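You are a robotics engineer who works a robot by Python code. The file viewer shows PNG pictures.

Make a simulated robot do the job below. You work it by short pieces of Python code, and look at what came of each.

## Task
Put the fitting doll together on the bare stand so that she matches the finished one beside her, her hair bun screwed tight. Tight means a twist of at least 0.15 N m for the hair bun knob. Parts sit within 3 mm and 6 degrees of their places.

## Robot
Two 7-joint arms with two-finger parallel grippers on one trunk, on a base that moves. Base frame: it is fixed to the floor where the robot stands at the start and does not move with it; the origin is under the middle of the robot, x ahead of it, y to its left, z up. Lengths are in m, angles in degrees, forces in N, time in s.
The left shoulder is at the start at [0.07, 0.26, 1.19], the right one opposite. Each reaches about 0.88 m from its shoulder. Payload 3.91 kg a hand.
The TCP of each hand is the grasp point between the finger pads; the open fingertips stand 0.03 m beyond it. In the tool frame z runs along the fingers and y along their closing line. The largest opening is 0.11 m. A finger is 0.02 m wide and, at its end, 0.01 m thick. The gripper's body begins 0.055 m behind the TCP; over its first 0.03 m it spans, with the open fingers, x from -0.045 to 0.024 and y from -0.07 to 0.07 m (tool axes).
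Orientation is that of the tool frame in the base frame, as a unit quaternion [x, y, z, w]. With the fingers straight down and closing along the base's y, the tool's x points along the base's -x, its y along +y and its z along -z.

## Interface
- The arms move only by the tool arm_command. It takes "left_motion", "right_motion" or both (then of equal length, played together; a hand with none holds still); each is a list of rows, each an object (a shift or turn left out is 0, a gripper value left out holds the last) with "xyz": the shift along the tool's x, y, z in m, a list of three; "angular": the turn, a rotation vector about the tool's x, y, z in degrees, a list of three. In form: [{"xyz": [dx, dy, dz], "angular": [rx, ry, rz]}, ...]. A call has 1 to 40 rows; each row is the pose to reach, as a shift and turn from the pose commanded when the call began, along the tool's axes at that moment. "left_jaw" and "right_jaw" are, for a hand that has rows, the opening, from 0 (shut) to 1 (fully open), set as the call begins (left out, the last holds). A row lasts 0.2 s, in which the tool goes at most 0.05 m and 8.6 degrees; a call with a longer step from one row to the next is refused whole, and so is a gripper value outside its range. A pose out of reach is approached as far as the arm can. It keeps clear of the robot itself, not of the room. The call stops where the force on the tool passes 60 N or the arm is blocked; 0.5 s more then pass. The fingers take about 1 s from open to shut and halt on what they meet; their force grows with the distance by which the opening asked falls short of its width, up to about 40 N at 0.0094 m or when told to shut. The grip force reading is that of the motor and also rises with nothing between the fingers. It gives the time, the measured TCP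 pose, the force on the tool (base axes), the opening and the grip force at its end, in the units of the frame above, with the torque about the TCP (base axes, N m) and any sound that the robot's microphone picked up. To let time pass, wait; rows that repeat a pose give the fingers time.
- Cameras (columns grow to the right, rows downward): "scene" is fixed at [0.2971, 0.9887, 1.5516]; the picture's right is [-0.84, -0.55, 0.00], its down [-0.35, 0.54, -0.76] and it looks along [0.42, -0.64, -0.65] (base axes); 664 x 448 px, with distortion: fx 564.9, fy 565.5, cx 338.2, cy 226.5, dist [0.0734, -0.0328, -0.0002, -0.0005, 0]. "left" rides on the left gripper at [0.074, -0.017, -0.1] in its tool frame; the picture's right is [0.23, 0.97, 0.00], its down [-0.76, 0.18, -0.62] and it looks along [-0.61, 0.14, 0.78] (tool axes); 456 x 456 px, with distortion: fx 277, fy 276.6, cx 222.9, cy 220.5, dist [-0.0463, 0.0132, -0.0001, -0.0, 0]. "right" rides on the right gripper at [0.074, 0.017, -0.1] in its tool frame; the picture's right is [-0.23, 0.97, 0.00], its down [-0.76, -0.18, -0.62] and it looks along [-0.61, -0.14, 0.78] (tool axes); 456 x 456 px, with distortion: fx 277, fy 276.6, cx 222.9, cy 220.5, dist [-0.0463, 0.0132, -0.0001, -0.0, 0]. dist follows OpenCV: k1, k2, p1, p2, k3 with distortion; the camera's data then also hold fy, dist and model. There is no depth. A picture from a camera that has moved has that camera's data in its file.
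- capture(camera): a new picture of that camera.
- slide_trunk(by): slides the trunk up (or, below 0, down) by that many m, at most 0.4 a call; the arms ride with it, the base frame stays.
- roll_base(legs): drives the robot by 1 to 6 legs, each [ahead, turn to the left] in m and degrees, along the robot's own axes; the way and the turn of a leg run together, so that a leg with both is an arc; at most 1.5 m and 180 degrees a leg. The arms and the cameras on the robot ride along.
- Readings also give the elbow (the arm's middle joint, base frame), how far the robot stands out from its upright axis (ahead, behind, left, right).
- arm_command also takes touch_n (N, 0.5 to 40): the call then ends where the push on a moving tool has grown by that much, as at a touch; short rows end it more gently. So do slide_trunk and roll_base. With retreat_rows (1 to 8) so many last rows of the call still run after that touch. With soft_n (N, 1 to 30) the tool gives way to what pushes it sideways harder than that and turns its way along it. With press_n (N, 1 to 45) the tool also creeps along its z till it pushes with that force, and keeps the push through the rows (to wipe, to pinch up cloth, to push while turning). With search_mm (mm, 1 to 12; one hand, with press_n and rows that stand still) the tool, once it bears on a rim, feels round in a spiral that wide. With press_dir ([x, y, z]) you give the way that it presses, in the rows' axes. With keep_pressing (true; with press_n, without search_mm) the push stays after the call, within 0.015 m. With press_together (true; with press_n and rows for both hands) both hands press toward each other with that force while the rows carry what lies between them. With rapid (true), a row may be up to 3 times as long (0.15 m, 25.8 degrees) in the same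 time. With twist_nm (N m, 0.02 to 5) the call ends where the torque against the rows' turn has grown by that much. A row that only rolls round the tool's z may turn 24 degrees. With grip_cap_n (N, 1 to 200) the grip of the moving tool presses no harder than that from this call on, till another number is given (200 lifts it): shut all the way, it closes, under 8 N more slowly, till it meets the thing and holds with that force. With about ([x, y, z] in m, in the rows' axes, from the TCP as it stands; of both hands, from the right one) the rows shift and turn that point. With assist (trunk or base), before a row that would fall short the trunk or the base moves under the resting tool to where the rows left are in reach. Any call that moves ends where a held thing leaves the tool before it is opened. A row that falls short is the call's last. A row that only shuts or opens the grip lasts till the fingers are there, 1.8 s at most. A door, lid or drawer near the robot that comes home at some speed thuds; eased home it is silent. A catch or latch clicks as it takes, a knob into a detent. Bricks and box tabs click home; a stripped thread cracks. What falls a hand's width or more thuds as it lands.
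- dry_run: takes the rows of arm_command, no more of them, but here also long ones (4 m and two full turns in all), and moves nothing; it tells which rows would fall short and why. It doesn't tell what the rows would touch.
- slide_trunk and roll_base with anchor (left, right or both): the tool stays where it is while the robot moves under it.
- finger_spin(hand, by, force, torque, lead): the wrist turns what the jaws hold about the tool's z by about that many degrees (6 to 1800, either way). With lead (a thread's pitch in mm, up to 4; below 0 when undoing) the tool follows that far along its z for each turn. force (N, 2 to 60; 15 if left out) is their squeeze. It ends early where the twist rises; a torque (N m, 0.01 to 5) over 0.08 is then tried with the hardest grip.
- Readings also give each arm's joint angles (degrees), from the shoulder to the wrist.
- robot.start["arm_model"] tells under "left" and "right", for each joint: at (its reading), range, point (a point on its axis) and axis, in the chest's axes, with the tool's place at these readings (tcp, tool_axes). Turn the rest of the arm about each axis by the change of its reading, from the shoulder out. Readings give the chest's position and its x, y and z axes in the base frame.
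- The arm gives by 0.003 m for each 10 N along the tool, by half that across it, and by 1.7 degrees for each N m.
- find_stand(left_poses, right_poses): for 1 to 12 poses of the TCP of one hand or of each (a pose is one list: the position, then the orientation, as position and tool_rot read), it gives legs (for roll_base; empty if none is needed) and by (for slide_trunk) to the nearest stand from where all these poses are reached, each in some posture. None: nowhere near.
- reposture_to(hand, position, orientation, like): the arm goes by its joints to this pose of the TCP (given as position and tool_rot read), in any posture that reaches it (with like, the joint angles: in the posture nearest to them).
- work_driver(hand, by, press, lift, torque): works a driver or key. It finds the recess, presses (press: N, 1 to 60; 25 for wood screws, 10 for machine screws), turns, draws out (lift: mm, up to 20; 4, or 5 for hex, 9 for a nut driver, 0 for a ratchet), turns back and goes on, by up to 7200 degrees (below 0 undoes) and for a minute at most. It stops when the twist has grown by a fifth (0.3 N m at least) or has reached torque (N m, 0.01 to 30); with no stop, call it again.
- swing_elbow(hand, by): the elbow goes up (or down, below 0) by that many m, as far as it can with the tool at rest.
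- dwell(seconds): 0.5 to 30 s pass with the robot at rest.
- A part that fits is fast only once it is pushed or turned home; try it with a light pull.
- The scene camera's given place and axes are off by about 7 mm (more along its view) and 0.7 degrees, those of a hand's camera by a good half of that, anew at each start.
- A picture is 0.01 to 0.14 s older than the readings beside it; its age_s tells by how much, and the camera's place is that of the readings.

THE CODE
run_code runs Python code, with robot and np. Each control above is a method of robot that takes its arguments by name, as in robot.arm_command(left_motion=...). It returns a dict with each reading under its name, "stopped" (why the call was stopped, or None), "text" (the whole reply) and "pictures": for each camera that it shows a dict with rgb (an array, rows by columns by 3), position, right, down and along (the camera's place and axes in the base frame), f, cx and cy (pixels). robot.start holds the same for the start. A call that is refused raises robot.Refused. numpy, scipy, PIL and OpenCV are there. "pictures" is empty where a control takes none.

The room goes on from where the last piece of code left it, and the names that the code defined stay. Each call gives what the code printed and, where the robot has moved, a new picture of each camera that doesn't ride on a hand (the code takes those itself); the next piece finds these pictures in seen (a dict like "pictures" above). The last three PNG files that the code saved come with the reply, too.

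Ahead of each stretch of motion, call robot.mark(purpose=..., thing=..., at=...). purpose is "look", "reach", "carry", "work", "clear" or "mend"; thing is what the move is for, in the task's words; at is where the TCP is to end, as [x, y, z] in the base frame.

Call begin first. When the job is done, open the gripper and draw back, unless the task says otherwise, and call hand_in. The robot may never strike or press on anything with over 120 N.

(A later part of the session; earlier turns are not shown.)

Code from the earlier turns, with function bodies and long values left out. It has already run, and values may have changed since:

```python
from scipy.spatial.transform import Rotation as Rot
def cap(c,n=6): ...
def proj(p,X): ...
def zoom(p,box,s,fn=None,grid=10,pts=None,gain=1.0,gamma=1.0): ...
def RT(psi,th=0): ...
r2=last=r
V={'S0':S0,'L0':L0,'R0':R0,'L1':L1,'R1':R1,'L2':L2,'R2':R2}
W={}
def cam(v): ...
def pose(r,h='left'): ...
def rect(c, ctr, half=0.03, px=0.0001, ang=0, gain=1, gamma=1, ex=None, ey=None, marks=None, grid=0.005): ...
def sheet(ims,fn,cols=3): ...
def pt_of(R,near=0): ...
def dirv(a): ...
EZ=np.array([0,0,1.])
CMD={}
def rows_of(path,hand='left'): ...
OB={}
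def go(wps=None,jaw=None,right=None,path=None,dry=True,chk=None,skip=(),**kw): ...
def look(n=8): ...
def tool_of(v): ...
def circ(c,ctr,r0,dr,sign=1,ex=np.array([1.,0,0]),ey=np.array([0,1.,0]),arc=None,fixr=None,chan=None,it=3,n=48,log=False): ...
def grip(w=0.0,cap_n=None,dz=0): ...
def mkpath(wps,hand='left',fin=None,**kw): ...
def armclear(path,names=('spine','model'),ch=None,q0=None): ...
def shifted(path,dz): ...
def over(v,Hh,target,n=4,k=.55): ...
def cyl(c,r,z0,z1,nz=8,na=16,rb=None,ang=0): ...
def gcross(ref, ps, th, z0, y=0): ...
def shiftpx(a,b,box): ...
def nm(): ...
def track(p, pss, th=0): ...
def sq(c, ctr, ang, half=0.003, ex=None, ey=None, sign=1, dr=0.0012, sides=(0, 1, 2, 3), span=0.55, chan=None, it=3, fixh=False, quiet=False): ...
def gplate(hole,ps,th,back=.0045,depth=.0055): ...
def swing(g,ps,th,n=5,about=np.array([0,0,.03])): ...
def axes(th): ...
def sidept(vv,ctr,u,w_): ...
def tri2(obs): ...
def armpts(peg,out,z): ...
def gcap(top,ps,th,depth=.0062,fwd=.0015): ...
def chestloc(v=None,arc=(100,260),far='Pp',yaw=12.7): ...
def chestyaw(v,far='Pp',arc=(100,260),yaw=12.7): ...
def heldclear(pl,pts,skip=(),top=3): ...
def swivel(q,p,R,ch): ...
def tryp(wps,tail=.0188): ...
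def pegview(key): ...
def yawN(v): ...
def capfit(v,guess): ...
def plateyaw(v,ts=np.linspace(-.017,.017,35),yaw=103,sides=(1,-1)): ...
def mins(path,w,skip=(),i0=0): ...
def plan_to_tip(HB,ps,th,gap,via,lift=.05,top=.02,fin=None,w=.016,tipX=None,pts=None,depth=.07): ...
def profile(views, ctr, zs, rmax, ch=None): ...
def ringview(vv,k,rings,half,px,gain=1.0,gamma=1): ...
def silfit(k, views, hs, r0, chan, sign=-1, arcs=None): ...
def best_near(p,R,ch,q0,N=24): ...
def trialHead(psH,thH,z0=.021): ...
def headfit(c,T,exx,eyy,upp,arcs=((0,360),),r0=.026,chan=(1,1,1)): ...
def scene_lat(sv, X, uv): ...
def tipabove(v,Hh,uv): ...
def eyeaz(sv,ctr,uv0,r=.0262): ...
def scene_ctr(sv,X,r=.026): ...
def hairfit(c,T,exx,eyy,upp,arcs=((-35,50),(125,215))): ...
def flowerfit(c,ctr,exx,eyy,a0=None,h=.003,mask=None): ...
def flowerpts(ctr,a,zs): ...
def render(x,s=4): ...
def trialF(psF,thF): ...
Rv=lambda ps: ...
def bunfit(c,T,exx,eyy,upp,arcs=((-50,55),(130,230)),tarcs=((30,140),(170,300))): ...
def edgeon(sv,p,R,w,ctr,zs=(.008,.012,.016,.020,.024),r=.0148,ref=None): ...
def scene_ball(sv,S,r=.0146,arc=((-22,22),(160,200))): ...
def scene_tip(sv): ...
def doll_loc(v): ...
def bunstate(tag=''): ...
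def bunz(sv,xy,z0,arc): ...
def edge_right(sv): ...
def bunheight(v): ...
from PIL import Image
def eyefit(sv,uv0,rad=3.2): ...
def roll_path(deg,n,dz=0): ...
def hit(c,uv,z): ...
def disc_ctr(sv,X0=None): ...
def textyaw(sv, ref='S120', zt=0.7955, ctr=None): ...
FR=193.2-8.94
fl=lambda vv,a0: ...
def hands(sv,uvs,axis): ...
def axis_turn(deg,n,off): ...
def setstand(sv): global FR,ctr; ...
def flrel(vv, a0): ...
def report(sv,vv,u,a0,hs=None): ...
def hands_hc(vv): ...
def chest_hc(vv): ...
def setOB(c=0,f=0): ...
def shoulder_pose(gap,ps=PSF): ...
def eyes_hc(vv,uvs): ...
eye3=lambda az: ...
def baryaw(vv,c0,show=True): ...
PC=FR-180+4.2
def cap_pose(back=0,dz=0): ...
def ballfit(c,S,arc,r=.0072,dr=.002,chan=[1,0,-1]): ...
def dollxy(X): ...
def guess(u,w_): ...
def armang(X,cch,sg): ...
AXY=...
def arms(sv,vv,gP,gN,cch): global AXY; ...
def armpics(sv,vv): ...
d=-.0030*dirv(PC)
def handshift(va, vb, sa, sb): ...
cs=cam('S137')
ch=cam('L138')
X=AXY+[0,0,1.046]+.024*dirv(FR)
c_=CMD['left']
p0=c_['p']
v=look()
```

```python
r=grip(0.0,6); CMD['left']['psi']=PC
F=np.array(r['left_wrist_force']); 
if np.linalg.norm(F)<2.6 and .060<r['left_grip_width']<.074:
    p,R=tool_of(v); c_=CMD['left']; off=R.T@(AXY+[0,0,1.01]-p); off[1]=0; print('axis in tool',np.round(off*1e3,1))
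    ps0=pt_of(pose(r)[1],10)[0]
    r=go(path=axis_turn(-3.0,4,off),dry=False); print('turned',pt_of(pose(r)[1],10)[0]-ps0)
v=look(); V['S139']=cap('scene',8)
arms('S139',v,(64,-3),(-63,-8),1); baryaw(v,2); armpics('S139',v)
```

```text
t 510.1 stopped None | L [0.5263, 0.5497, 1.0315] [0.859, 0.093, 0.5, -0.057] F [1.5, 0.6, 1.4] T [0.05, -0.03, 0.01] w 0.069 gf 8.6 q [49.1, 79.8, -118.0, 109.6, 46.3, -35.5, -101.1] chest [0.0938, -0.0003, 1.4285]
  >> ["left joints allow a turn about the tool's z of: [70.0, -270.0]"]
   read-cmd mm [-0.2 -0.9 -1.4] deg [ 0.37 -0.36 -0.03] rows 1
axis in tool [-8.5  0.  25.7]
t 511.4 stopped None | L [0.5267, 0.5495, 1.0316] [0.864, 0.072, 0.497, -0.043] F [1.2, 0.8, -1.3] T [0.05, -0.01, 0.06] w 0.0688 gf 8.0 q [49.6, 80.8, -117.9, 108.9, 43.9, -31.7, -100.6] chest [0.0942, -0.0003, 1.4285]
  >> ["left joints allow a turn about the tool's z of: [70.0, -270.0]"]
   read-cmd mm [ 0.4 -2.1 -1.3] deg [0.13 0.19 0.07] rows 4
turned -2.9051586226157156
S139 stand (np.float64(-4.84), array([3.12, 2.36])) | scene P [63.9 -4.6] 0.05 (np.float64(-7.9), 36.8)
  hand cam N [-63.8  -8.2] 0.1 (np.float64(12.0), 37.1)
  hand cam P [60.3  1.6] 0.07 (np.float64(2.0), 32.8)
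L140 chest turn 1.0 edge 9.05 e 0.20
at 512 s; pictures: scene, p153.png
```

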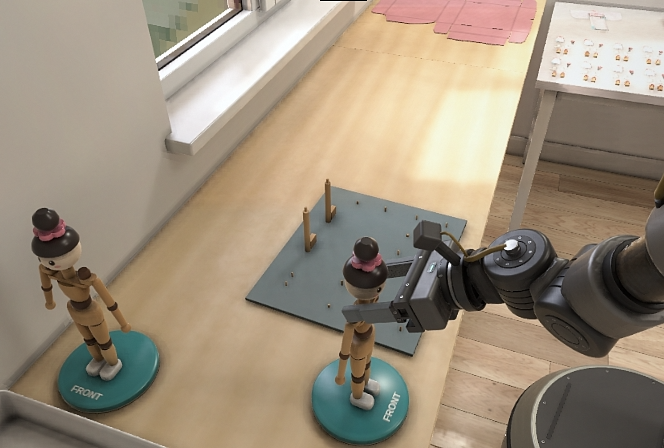

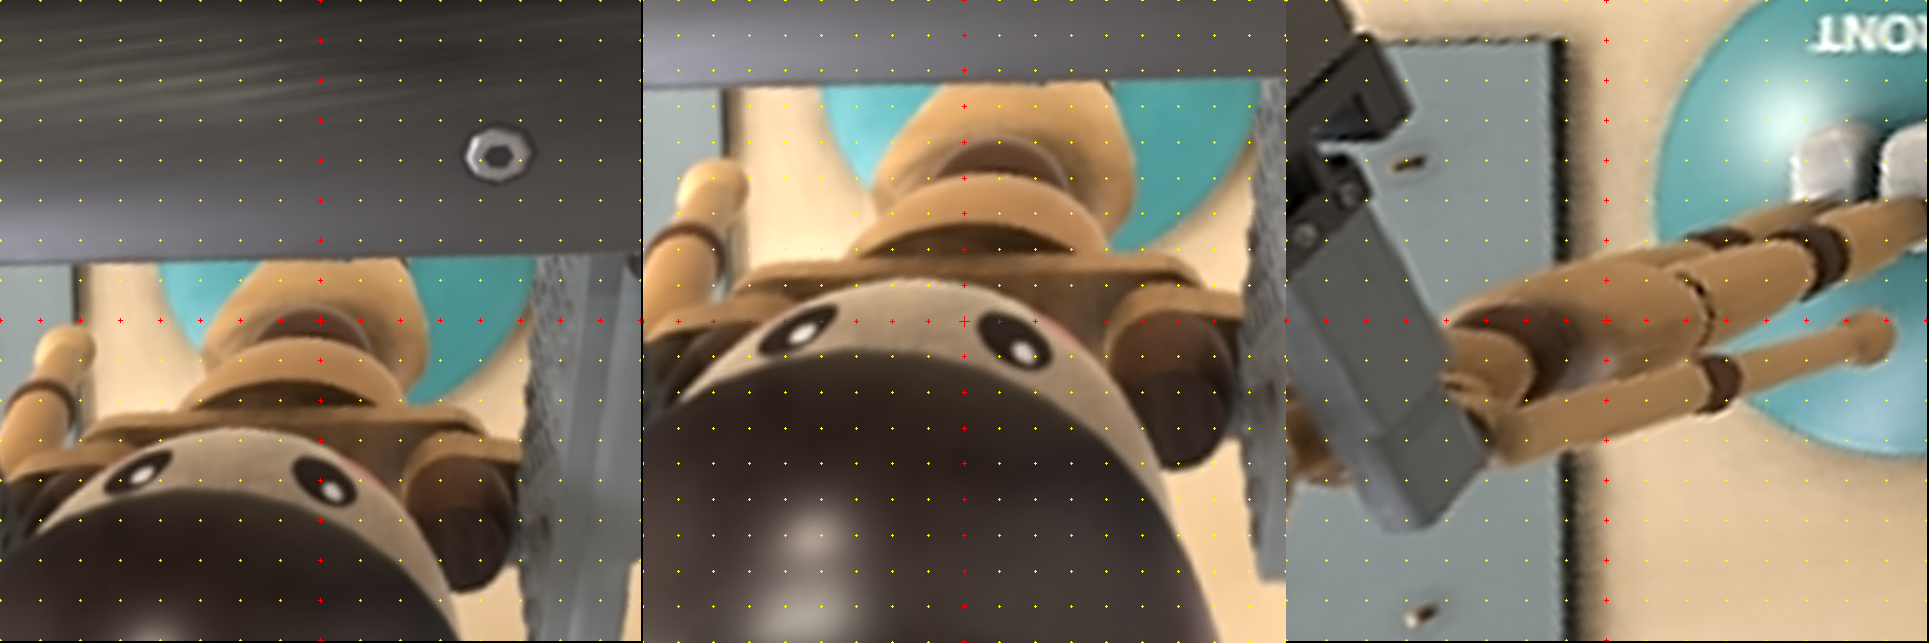

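```python
def setOB2(c,aP,aN,f=0):
    setOB(c,f)
    for k,sg,a in (('armP',1,aP),('armN',-1,aN)):
        pin=AXY+sg*.0275*dirv(FR-90+c); OB[k]=(OB[k]-pin)@Rot.from_euler('z',a-c,degrees=True).as_matrix().T+pin
setOB2(1,-7.9,11.4)
p,R=tool_of(v); PH=FR-180+1.0
print('corner now: front, left, z',np.round([(p+R@np.array([-.01,0,.03])-AXY)@dirv(PH+180),(p+R@np.array([-.01,0,.03])-AXY)@dirv(PH+90),(p+R@np.array([-.01,0,.03]))[2]],4))
def corner_pose(vf,z,th): return AXY+dirv(PH+180)*vf+[0,0,z]-RT(PH,th)@np.array([-.01,0,.03])
# true place: pinched on the caps, so centred; front and height as measured from the pictures
p=corner_pose(-.0027,1.0075,60); CMD['left']['p']=p; c_=CMD['left']
wps=[(corner_pose(-.004,1.0115,56),PH,56,.004),(corner_pose(-.020,1.0005,55),PH,55)]
path=[(p,c_['R'],c_['psi'])]+mkpath(wps,vmax=.006,wmax=2.5); print(len(path),mins(path,.083,i0=2))
robot.mark(purpose='mend',thing='arms',at=np.round(wps[-1][0],4).tolist())
r=go(path=path,jaw=.084,grip_cap_n=20)
v=look(); V['S140']=cap('scene',8)
arms('S140',v,(64,-4.5),(-64,-8),1); baryaw(v,1); armpics('S140',v)
p,R=tool_of(v); cn=p+R@np.array([-.01,0,.03]); print('corner: front, left, z',np.round([(cn-AXY)@dirv(PH+180),(cn-AXY)@dirv(PH+90),cn[2]],4))
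zoom(V['S140'],(320,225,420,350),8,nm(),grid=10,gain=1.4)
```

```text
corner now: front, left, z [-0.004   0.0007  1.007 ]
10 {'armP': (3.4, 2), 'armN': (3.6, 2), 'capN': (6.1, 2), 'capP': (6.8, 5), 'hairD': (9.8, 9), 'flowerD': (11.3, 9)}
t 514.8 stopped None | L [0.5446, 0.5544, 1.0267] [0.883, 0.071, 0.463, -0.037] F [0.3, -0.7, 0.5] T [-0.01, -0.01, -0.02] w 0.0837 gf 0.2 q [53.9, 81.2, -114.9, 107.0, 29.6, -31.6, -93.5] chest [0.0938, -0.0003, 1.4285]
  >> ["left joints allow a turn about the tool's z of: [80.0, -260.0]"]
   read-cmd mm [ 0.1 -0.1  0.8] deg [ 0.03 -0.34 -0.18] rows 10
S140 stand (np.float64(-4.86), array([3.1 , 2.38])) | scene P [63.4 -4.4] 0.05 (np.float64(-7.7), 36.2)
  hand cam N [-54.8  -3.7] 0.09 (np.float64(6.7), 27.5)
  hand cam P [70.5 -3.5] 0.24 (np.float64(-5.3), 43.2)
L141 chest turn -4.8 edge 11.57 e 0.62
corner: front, left, z [-0.0216  0.0006  1.0006]
at 515 s; pictures: scene, p154.png, p155.png
```

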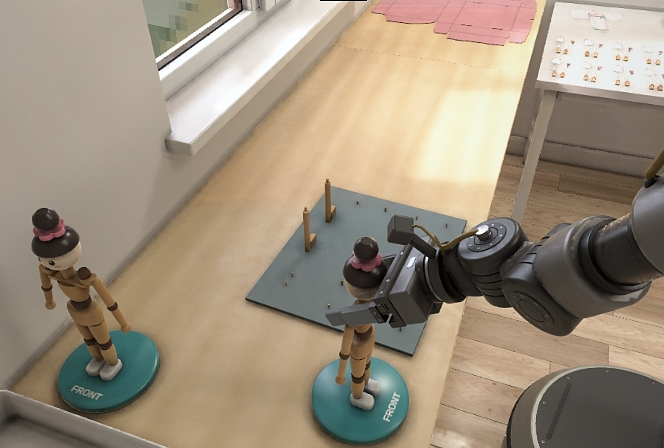

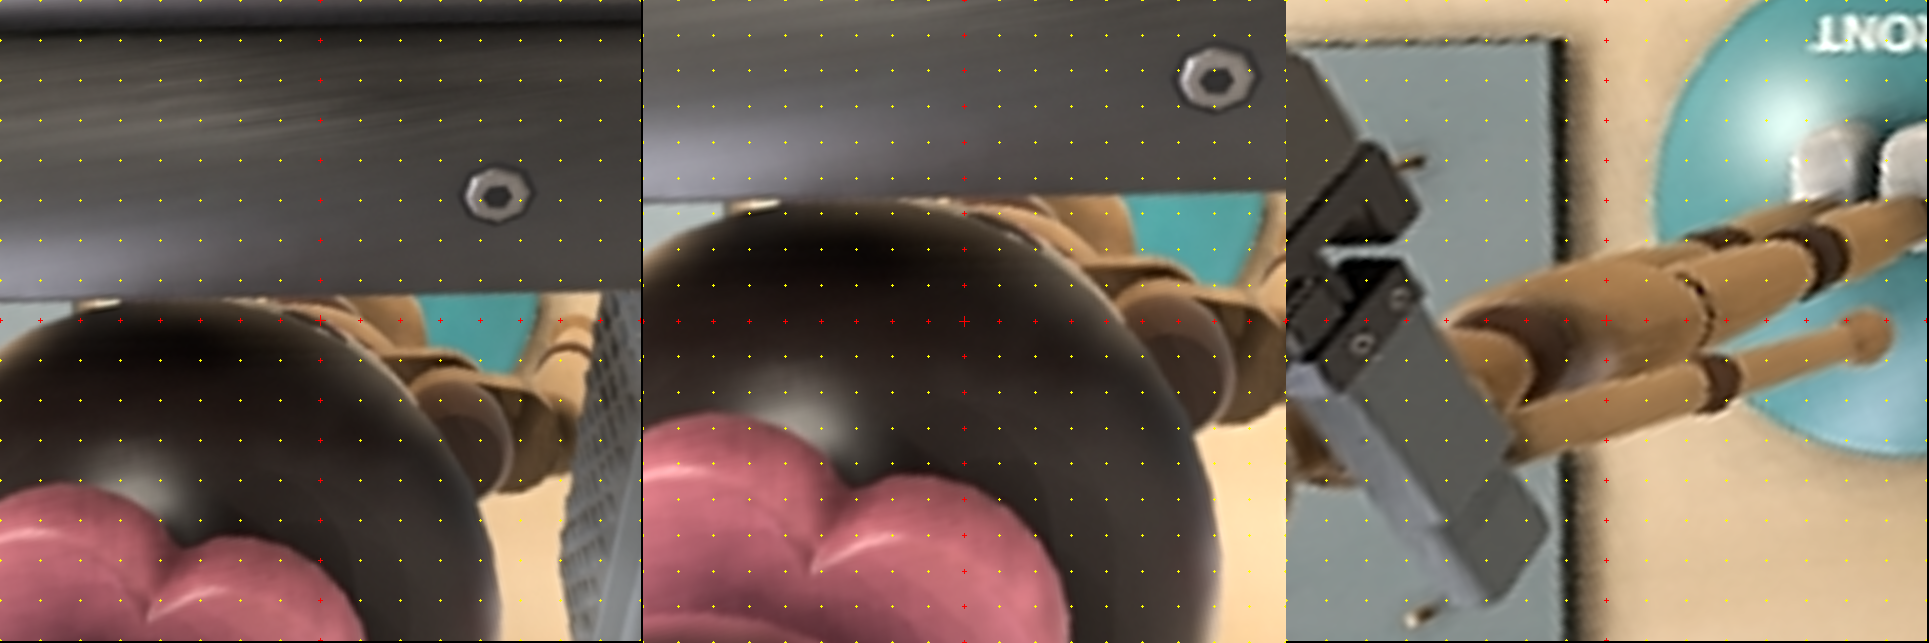

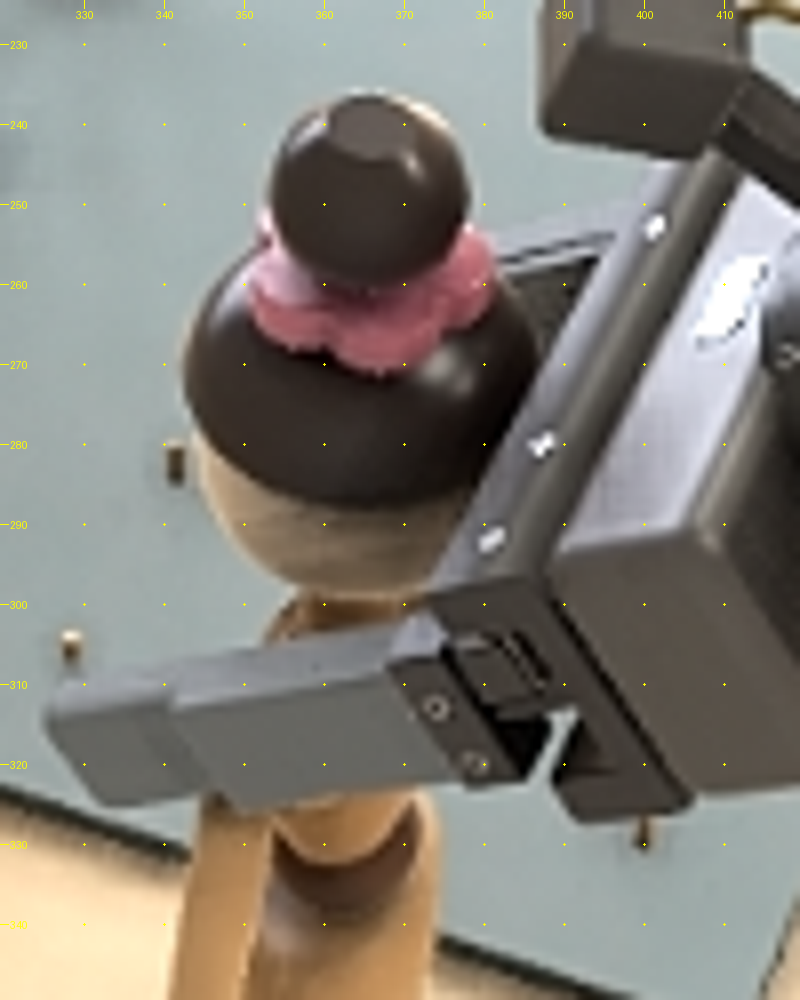

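```python
c_=CMD['left']; d=.0098*dirv(PH+180)
robot.mark(purpose='mend',thing='arms',at=np.round(c_['p']+d,4).tolist())
r=go(path=[(c_['p']+d*s,c_['R'],c_['psi']) for s in (.2,.5,.72,.86,.95,1)],dry=False)
v=look(); V['S141']=cap('scene',8)
arms('S141',None,(64,-3),(-64,-6),1); armpics('S141',v)
def corner(vv):
    p,R=tool_of(vv); cn=p+R@np.array([-.01,0,.03]); print('corner: front, left, z',np.round([(cn-AXY)@dirv(PH+180),(cn-AXY)@dirv(PH+90),cn[2]],4))
corner(v); print('finger px',shiftpx('S140','S141',(322,303,345,328)))
```

```text
t 516.1 stopped None | L [0.5363, 0.5513, 1.0268] [0.883, 0.071, 0.462, -0.037] F [0.0, -0.4, 0.6] T [-0.03, 0.01, -0.03] w 0.0837 gf 0.0 q [53.1, 81.8, -115.2, 108.3, 31.1, -31.8, -94.6] chest [0.0937, -0.0004, 1.4285]
  >> ["left joints allow a turn about the tool's z of: [80.0, -260.0]"]
   read-cmd mm [ 1.5 -1.6  0.9] deg [ 0.02 -0.24 -0.17] rows 6
S141 stand (np.float64(-4.85), array([3.1 , 2.36])) | scene P [63.4 -4.4] 0.05 (np.float64(-7.7), 36.2)
corner: front, left, z [-0.0126  0.0002  1.0021]
finger px (array([6.12, 1.56]), np.float32(0.07), 0.902)
at 516 s; pictures: scene, p156.png
```

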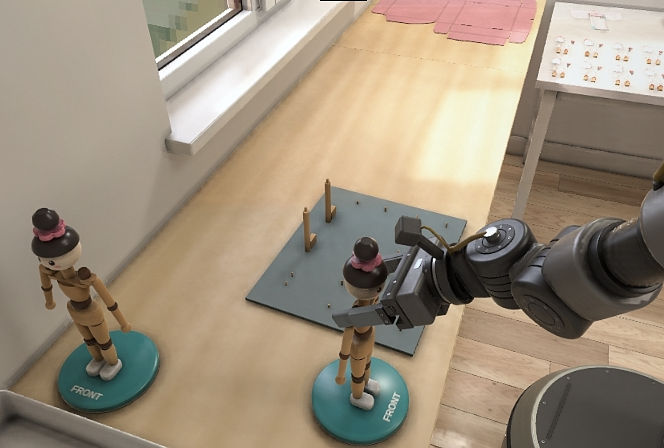

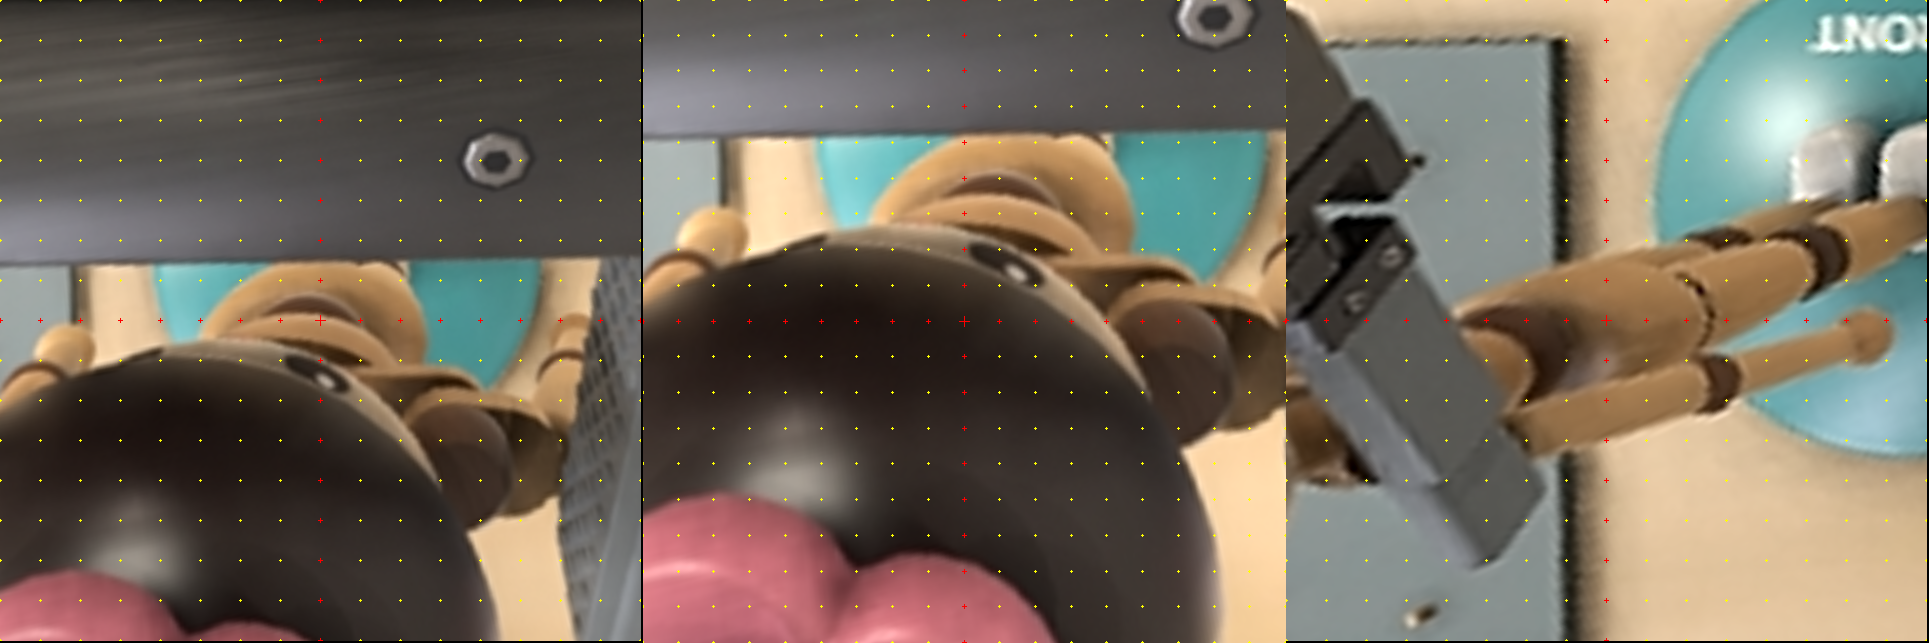

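```python
def pull(dv,dz,sv):
    global v
    c_=CMD['left']; d=dv*dirv(PH+180)+np.array([0,0,dz])
    r=go(path=[(c_['p']+d*s,c_['R'],c_['psi']) for s in (.35,.75,1)],dry=False)
    v=look(); V[sv]=cap('scene',8); corner(v)
pull(.0022,-.0006,'S142'); arms('S142',v,(64,-2.5),(-64,-6),1); armpics('S142',v)
```

```text
t 516.9 stopped None | L [0.5338, 0.5517, 1.0272] [0.882, 0.073, 0.463, -0.037] F [2.1, -1.3, 1.8] T [-0.05, -0.1, -0.01] w 0.0842 gf 2.0 q [52.6, 81.9, -115.4, 108.4, 32.1, -31.6, -95.0] chest [0.0937, -0.0008, 1.4286]
  >> ["left joints allow a turn about the tool's z of: [80.0, -260.0]"]
   read-cmd mm [ 1.2 -0.9  1.9] deg [-0.07 -0.4   0.03] rows 3
corner: front, left, z [-0.0105  0.0016  1.0005]
S142 stand (np.float64(-4.84), array([3.1 , 2.35])) | scene P [64.2 -1. ] 0.07 (np.float64(-2.3), 36.7)
  hand cam N [-63.7  -1.9] 0.12 (np.float64(2.2), 36.2)
  hand cam P [67.5 -1.1] 0.26 (np.float64(-2.3), 40.0)
at 517 s; pictures: scene, p157.png
```

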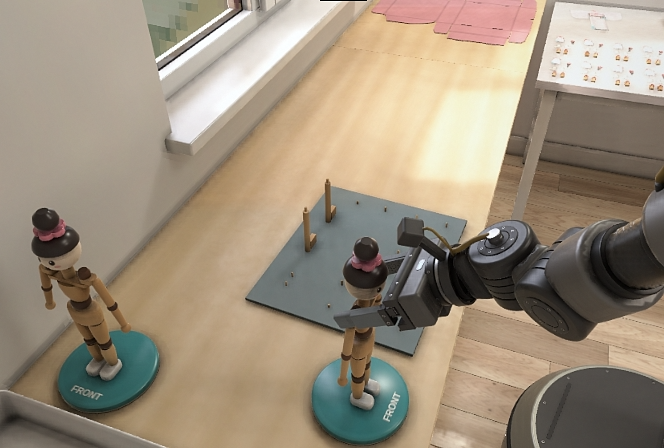

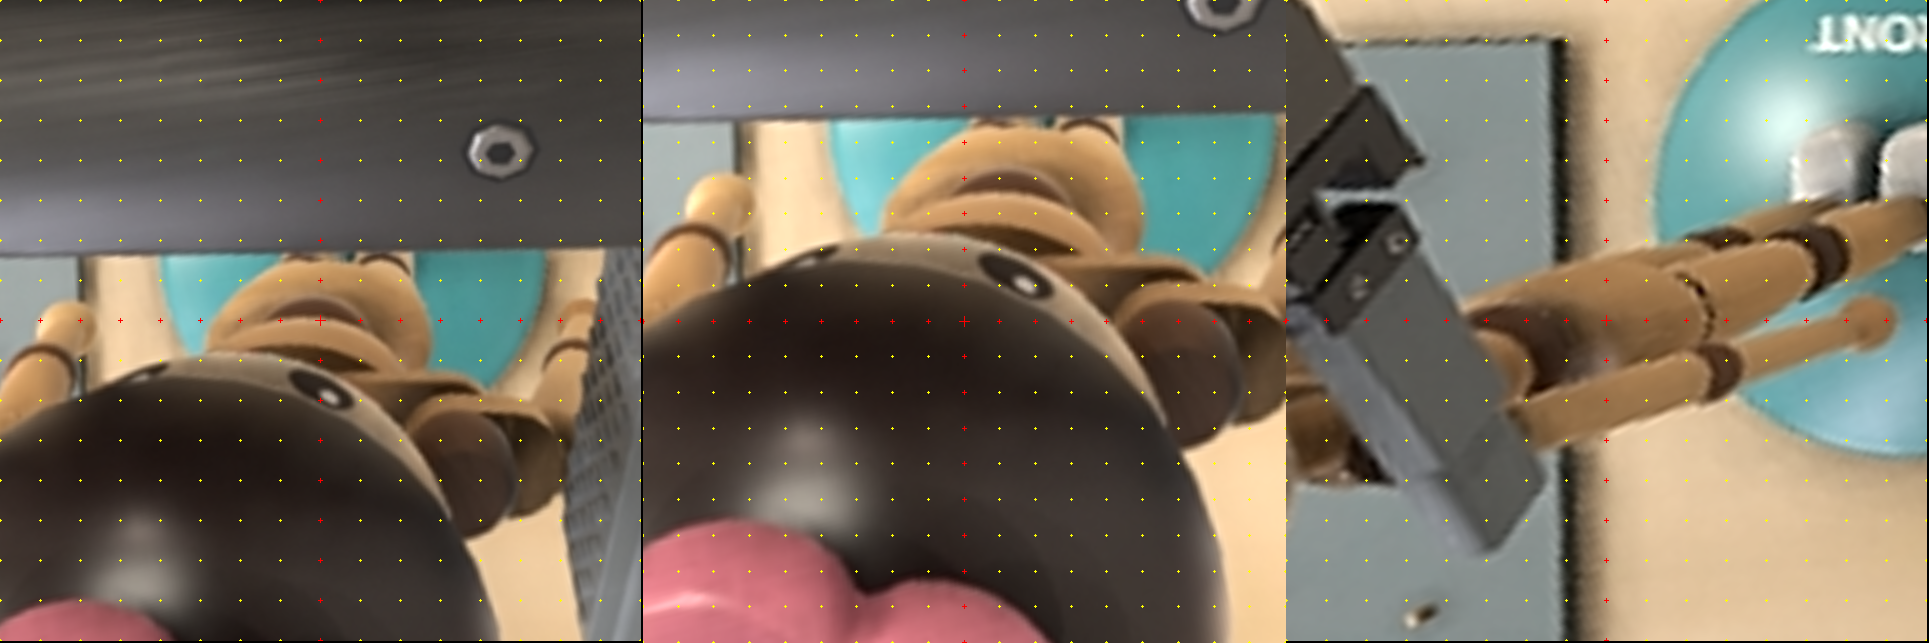

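```python
c_=CMD['left']; Q=Rot.from_euler('z',.45,degrees=True).as_matrix(); A=AXY+[0,0,1.0]
p1=A+Q@(c_['p']-A)+.00055*dirv(PH+180)
r=go(path=[((c_['p']+p1)/2,Rot.from_euler('z',.22,degrees=True).as_matrix()@c_['R'],c_['psi']),(p1,Q@c_['R'],c_['psi']+.45)],dry=False)
v=look(); V['S143']=cap('scene',8); corner(v); arms('S143',v,(64,0),(-64,-1.5),1); armpics('S143',v)
```

```text
t 517.7 stopped None | L [0.5328, 0.5511, 1.0269] [0.883, 0.076, 0.462, -0.04] F [2.1, 0.1, 4.1] T [0.01, -0.1, 0.03] w 0.0847 gf 2.9 q [52.4, 81.8, -115.4, 108.7, 32.2, -32.5, -94.9] chest [0.0937, -0.0006, 1.4285]
  >> ["left joints allow a turn about the tool's z of: [80.0, -260.0]"]
   read-cmd mm [ 0.7 -1.3  1.6] deg [ 0.06 -0.23  0.04] rows 2
corner: front, left, z [-0.0079  0.0009  1.001 ]
S143 stand (np.float64(-4.82), array([3.09, 2.37])) | scene P [64.1  2.9] 0.07 (np.float64(3.8), 36.7)
  hand cam N [-64.5  -0.3] 0.1 (np.float64(-0.3), 37.0)
  hand cam P [67.  -0.5] 0.09 (np.float64(-1.4), 39.5)
at 518 s; pictures: scene, p158.png
```

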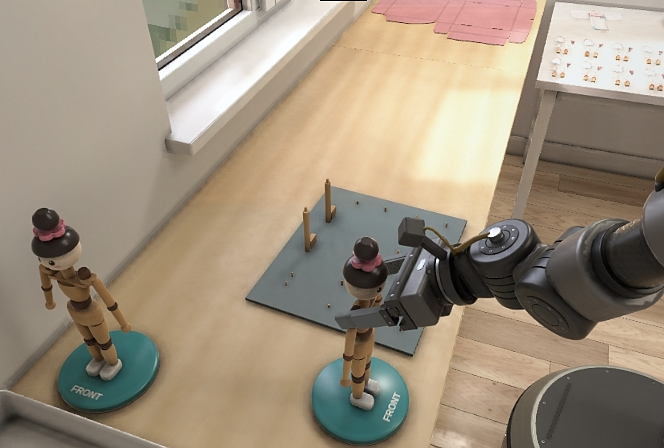

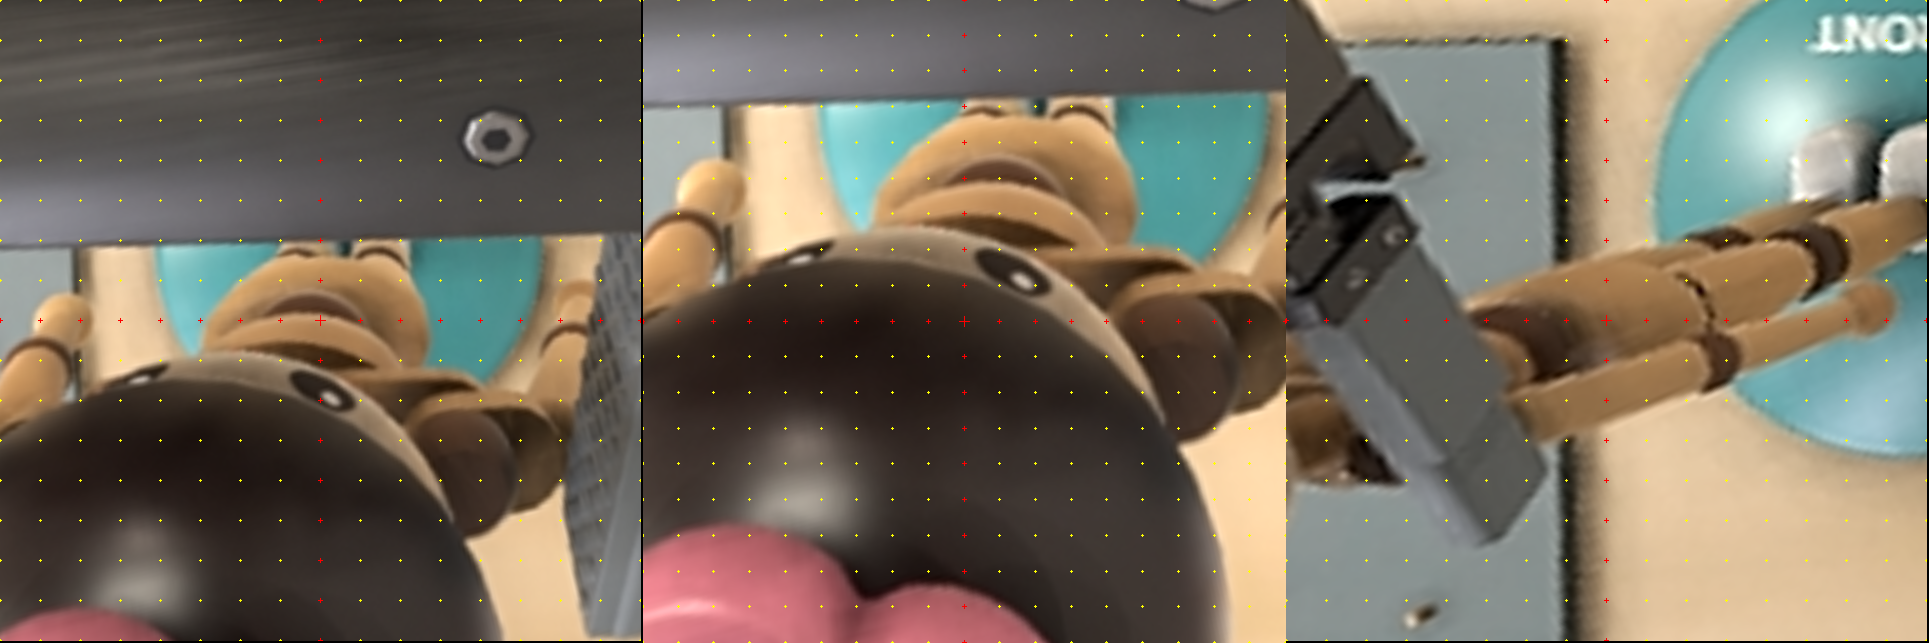

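```python
setOB2(1,3.8,-.3)
p,R=tool_of(v); c_=CMD['left']; p=p+[0,0,-.001]; c_['p']=p
def head_pose(ps,th=65): return AXY+dirv(ps)*.011+[0,0,1.0432]-RT(ps,th)@np.array([.01,0,.03])
PS1=PH-17
wps=[(p+[0,0,.012]+.002*dirv(PH),PH,57,.005),(head_pose(PS1),PS1,65)]
path=mkpath(wps,vmax=.008,wmax=4); print(len(path),mins([(p,R,0)]+path,.084,i0=3))
print('closed',mins([path[-1],path[-1]],.050))
turn=[(head_pose(PS1+a),RT(PS1+a,65),PS1+a) for a in np.linspace(4,36,9)]
print(mins(turn,.05,skip=('headD',))); armclear(path+turn,names=('hairD','bin','armP','armN')); print(robot.dry_run(left_motion=rows_of(path+turn))['text'])
robot.mark(purpose='mend',thing='head',at=np.round(head_pose(PS1),4).tolist())
r=go(path=path)
v=look(); V['S144']=cap('scene',8); arms('S144',None,(64,2),(-64,-1),1); armpics('S144',v)
p,R=tool_of(v); print('tool-plan mm',np.round((p-head_pose(PS1))@np.c_[dirv(PS1),dirv(PS1+90),EZ]*1e3,1))
Image.fromarray(V[v]['rgb']).resize((912,912),Image.LANCZOS).save(nm())
```

```text
10 {'armN': (5.5, 3), 'capN': (5.8, 3), 'armP': (6.5, 3), 'capP': (8.1, 3), 'chestD': (11.5, 3), 'headD': (15.0, 5)}
closed {'headD': (-0.9, 1), 'hairD': (1.3, 1), 'capN': (9.1, 1), 'capP': (9.4, 1), 'chestD': (12.3, 1), 'neckD': (17.9, 1)}
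{'hairD': (1.2, 5), 'capP': (9.1, 2), 'capN': (9.1, 3), 'chestD': (12.1, 1), 'neckD': (17.9, 1), 'armP': (19.7, 7)}
arm clear {'hairD': (53, 'fl', 0), 'bin': (185, 'fl', 9), 'armP': (103, 'fl', 0), 'armN': (103, 'fl', 0)} end q [  35.   73. -105.  113.   69.  -53. -117.] min margin 15 err 0.0 elbow [0.24 0.61 1.31]
every row is in reach
t 520.1 stopped None | L [0.5228, 0.5545, 1.0463] [0.842, -0.059, 0.535, 0.037] F [0.0, 0.6, -0.4] T [-0.01, 0.01, -0.02] w 0.0835 gf 0.0 q [48.2, 84.3, -116.9, 101.5, 43.5, -6.6, -102.9] chest [0.0936, -0.0003, 1.4285]
  >> ["left joints allow a turn about the tool's z of: [70.0, -270.0]"]
   read-cmd mm [-0.2 -2.6 -0.5] deg [ 0.07  0.13 -0.35] rows 10
S144 stand (np.float64(-4.82), array([3.09, 2.37])) | scene P [63.6  0.7] 0.09 (np.float64(0.3), 36.1)
tool-plan mm [ 0.6 -0.4  1.3]
at 520 s; pictures: scene, p159.png, p160.png
```

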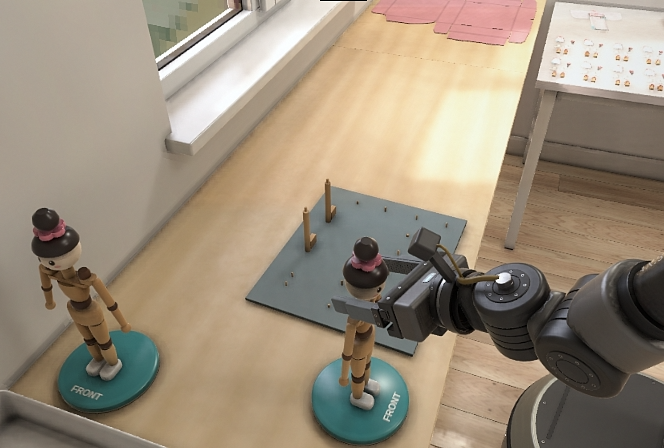

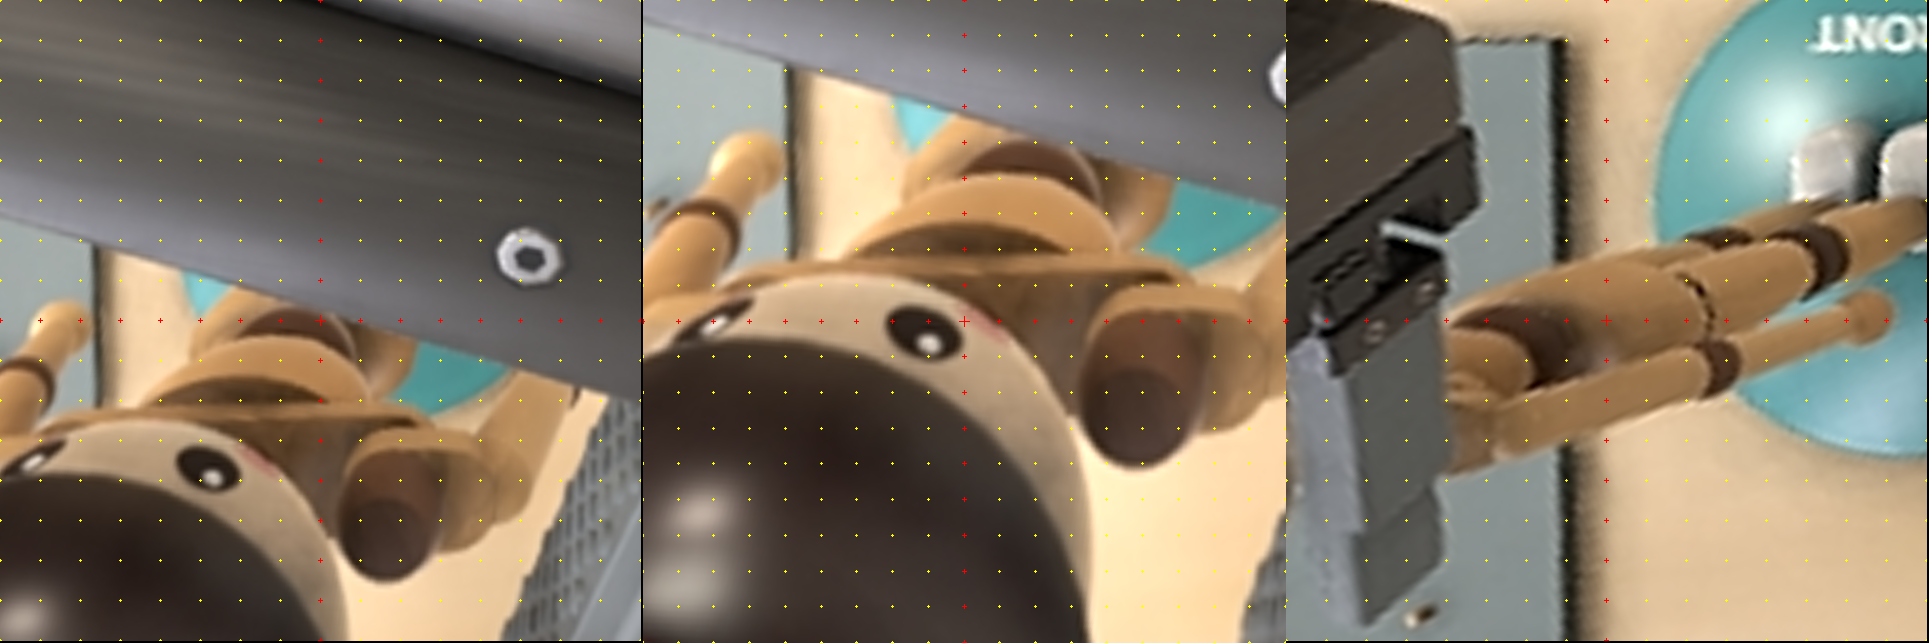

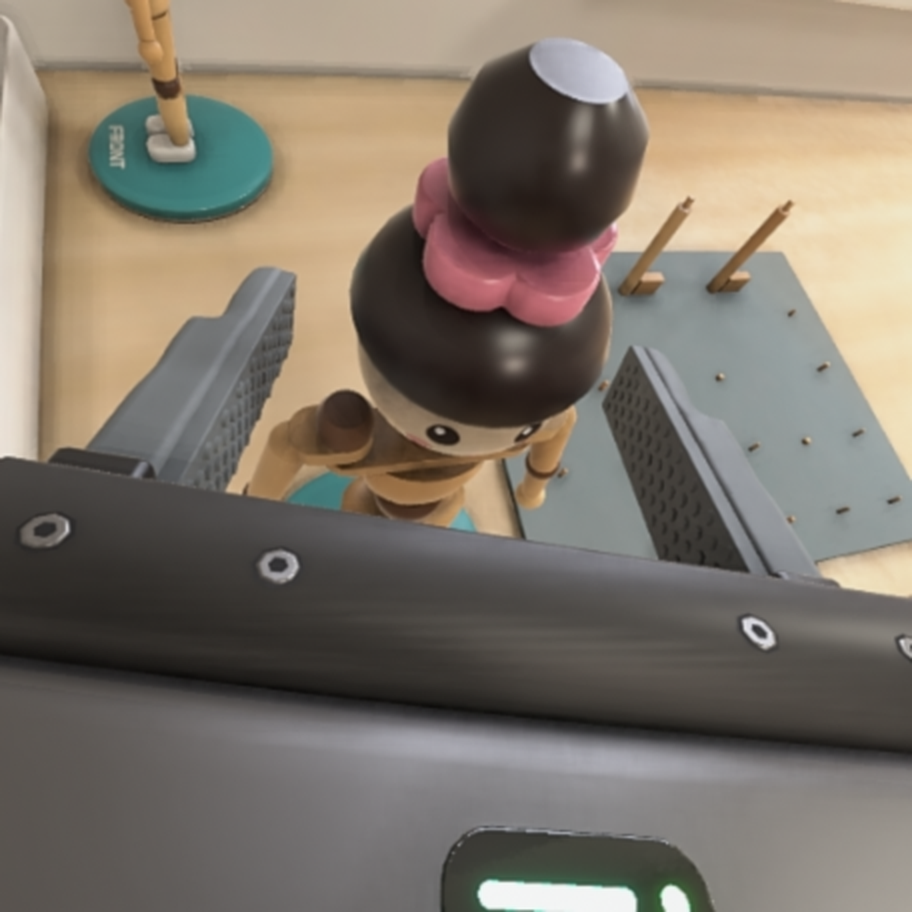

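```python
def front_loc(vv,ps):
    c=cam(vv); B=np.c_[dirv(ps),dirv(ps+90),EZ]
    T=AXY+[0,0,1.1095]
    for dr in (.003,.001): T,r_,e=circ(c,T,.007,dr,sign=0,arc=[(0,359)],log=True,n=90,fixr=.007 if dr>.002 else None)
    print('bun top',np.round((T-AXY-[0,0,1.1095])@B*1e3,2),'r %.2f e %.2f'%(r_*1e3,e))
    Hh=AXY+[0,0,1.0585]
    for dr in (.003,.001): Hh,r_,e=circ(c,Hh,.0278,dr,sign=1,arc=[(ps+115,ps+245)],log=True,n=120,fixr=.0278)
    print('hair rim',np.round((Hh-AXY-[0,0,1.0585])@B*1e3,2),'e %.2f'%e)
    return T,Hh
T,Hh=front_loc(v,PS1)
def head_hc(vv,uvs,Hc):
    E=eyes_hc(vv,uvs); c=cam(vv); X=np.array([hit(c,e[:2],1.0459) for e in E]); d=X[0]-X[1]
    print('eyes span %.1f  face by the eyes line %.1f'%(np.linalg.norm(d)*1e3,(np.degrees(np.arctan2(d[1],d[0]))+90-FR+180)%360-180),'by centre',np.round((np.degrees(np.arctan2(X[:,1]-Hc[1],X[:,0]-Hc[0]))-FR+180)%360-180,1))
try: head_hc(v,[(221,217),(263,216)],Hh)
except Exception as e: print(e)
X,e=ballfit(cam(v),guess(-64,-1.5),[(190,350)],chan=[1,0,-1]); print('N hand',dollxy(X),e)
baryaw(v,1)
rect(cam(v),AXY+[0,0,1.0853],half=.035,px=.0001,gain=1.3,ang=FR-90,grid=.005).save(nm())
```

```text
bun top [ 2.12 -0.89  0.  ] r 7.28 e 0.04
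hair rim [-0.18 -0.81  0.  ] e 0.07
eyes span 21.1  face by the eyes line 16.9 by centre [-25.1  30.6]
N hand [-65.   -2.5] 0.07507026620555238
L145 chest turn 0.9 edge 8.92 e 0.09
at 520 s; pictures: p161.png
```

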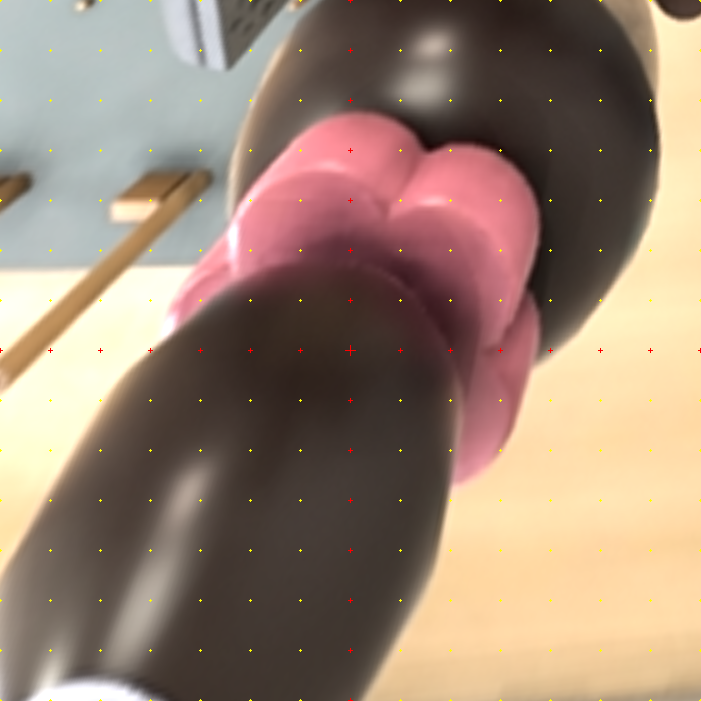

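```python
print('before',eyefit('S144',(378,289.5)),'target0',FR-21.6)
c_=CMD['left']; p1=c_['p']-.0003*dirv(PS1+90)
robot.mark(purpose='mend',thing='head',at=np.round(p1,4).tolist())
r=go(path=[(p1,c_['R'],c_['psi'])],jaw=0.0,dry=False,grip_cap_n=10)
v=look(); V['S145']=cap('scene',8); arms('S145',None,(64,1),None,1); print('after',eyefit('S145',(378,289.5)),'target0',FR-21.6)
sheet([zoom(V[v],(150,10,340,270),3,None,grid=0,gain=1.2),zoom(V['S145'],(325,225,415,325),8,None,grid=10,gain=1.4)],nm())
```

```text
before (array([378.82, 289.38]), np.float64(164.3), np.float64(1.3)) target0 166.78
t 522.8 stopped None | L [0.5226, 0.5544, 1.0459] [0.843, -0.056, 0.534, 0.035] F [-0.8, -1.4, 0.8] T [0.02, 0.01, -0.01] w 0.0499 gf 11.0 q [48.0, 84.3, -116.7, 101.6, 43.6, -7.0, -102.8] chest [0.0934, -0.0005, 1.4285]
  >> ["left joints allow a turn about the tool's z of: [70.0, -270.0]"]
   read-cmd mm [-0.4 -2.4 -0.9] deg [0.08 0.29 0.07] rows 1
S145 stand (np.float64(-4.81), array([3.09, 2.39])) | scene P [63.6  0.8] 0.05 (np.float64(0.5), 36.1)
after (array([378.69, 289.42]), np.float64(163.8), np.float64(1.4)) target0 166.79
at 523 s; pictures: scene, p162.png
```

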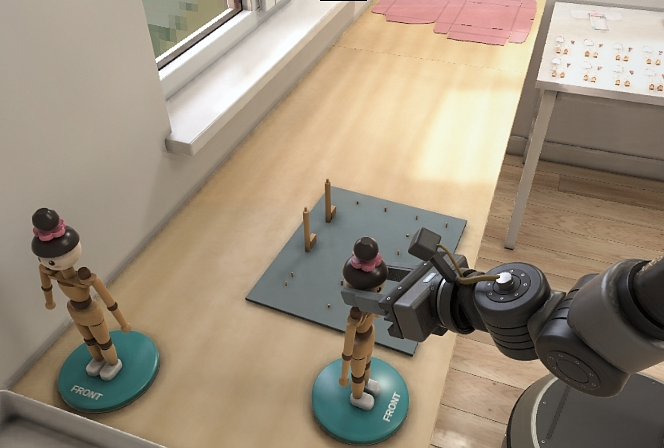

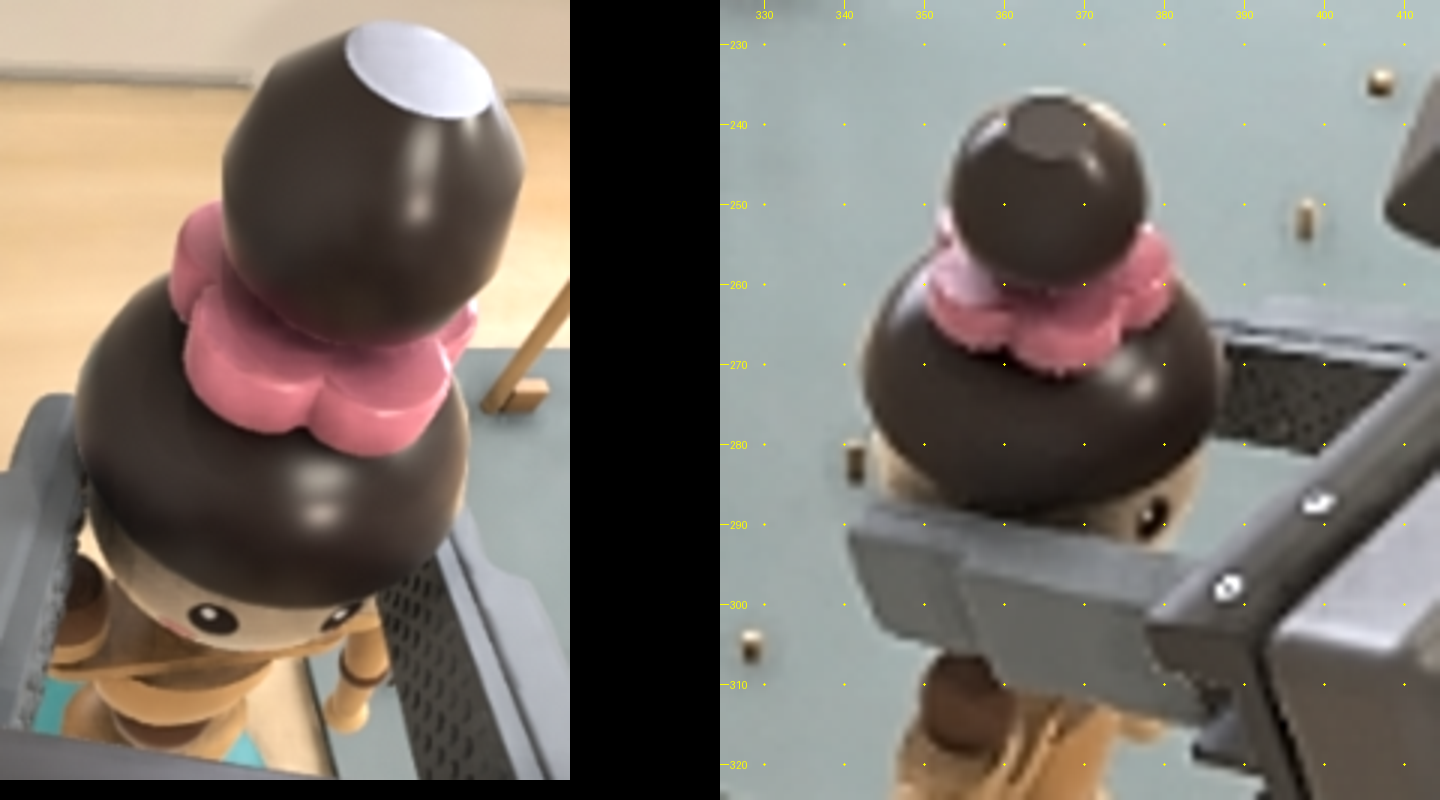

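```python
c_=CMD['left']; off=RT(PS1,65).T@(AXY+[0,0,1.0432]-head_pose(PS1)); print(np.round(off*1e3,1))
path=[(p_+np.array([0,0,.0006])*min(1,(i+1)/3),R_,ps_) for i,(p_,R_,ps_) in enumerate(axis_turn(33,12,off))]
robot.mark(purpose='mend',thing='head',at=np.round(path[-1][0],4).tolist())
ps0=pt_of(pose(last)[1],0)[0]
r=go(path=path,twist_nm=0.25); print('turned',pt_of(pose(r)[1],20)[0]-ps0)
v=look(); V['S146']=cap('scene',8); arms('S146',None,(64,1),None,1); baryaw(v,1)
sheet([zoom(V[v],(130,10,340,290),3,None,grid=20,gain=1.2),zoom(V['S146'],(325,225,415,335),8,None,grid=10,gain=1.4)],nm()); armpics('S146',v)
```

```text
[ 5.4  0.  20. ]
t 525.7 stopped None | L [0.5248, 0.5435, 1.047] [0.824, 0.183, 0.524, -0.117] F [0.4, 0.6, -0.9] T [-0.05, 0.03, 0.0] w 0.0496 gf 10.0 q [42.8, 73.3, -115.0, 113.0, 68.0, -50.5, -113.5] chest [0.094, 0.0013, 1.4315]
  >> ["left joints allow a turn about the tool's z of: [60.0, -290.0]"]
   read-cmd mm [ 0.  -1.8 -0.4] deg [ 0.02  0.1  -0.28] rows 12
turned 32.65260062734211
S146 stand (np.float64(5.59), array([3.36, 0.93])) | scene P [63.8  2.9] 0.06 (np.float64(3.8), 36.4)
L147 chest turn 3.4 edge 8.02 e 0.15
at 526 s; pictures: scene, p163.png, p164.png
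```

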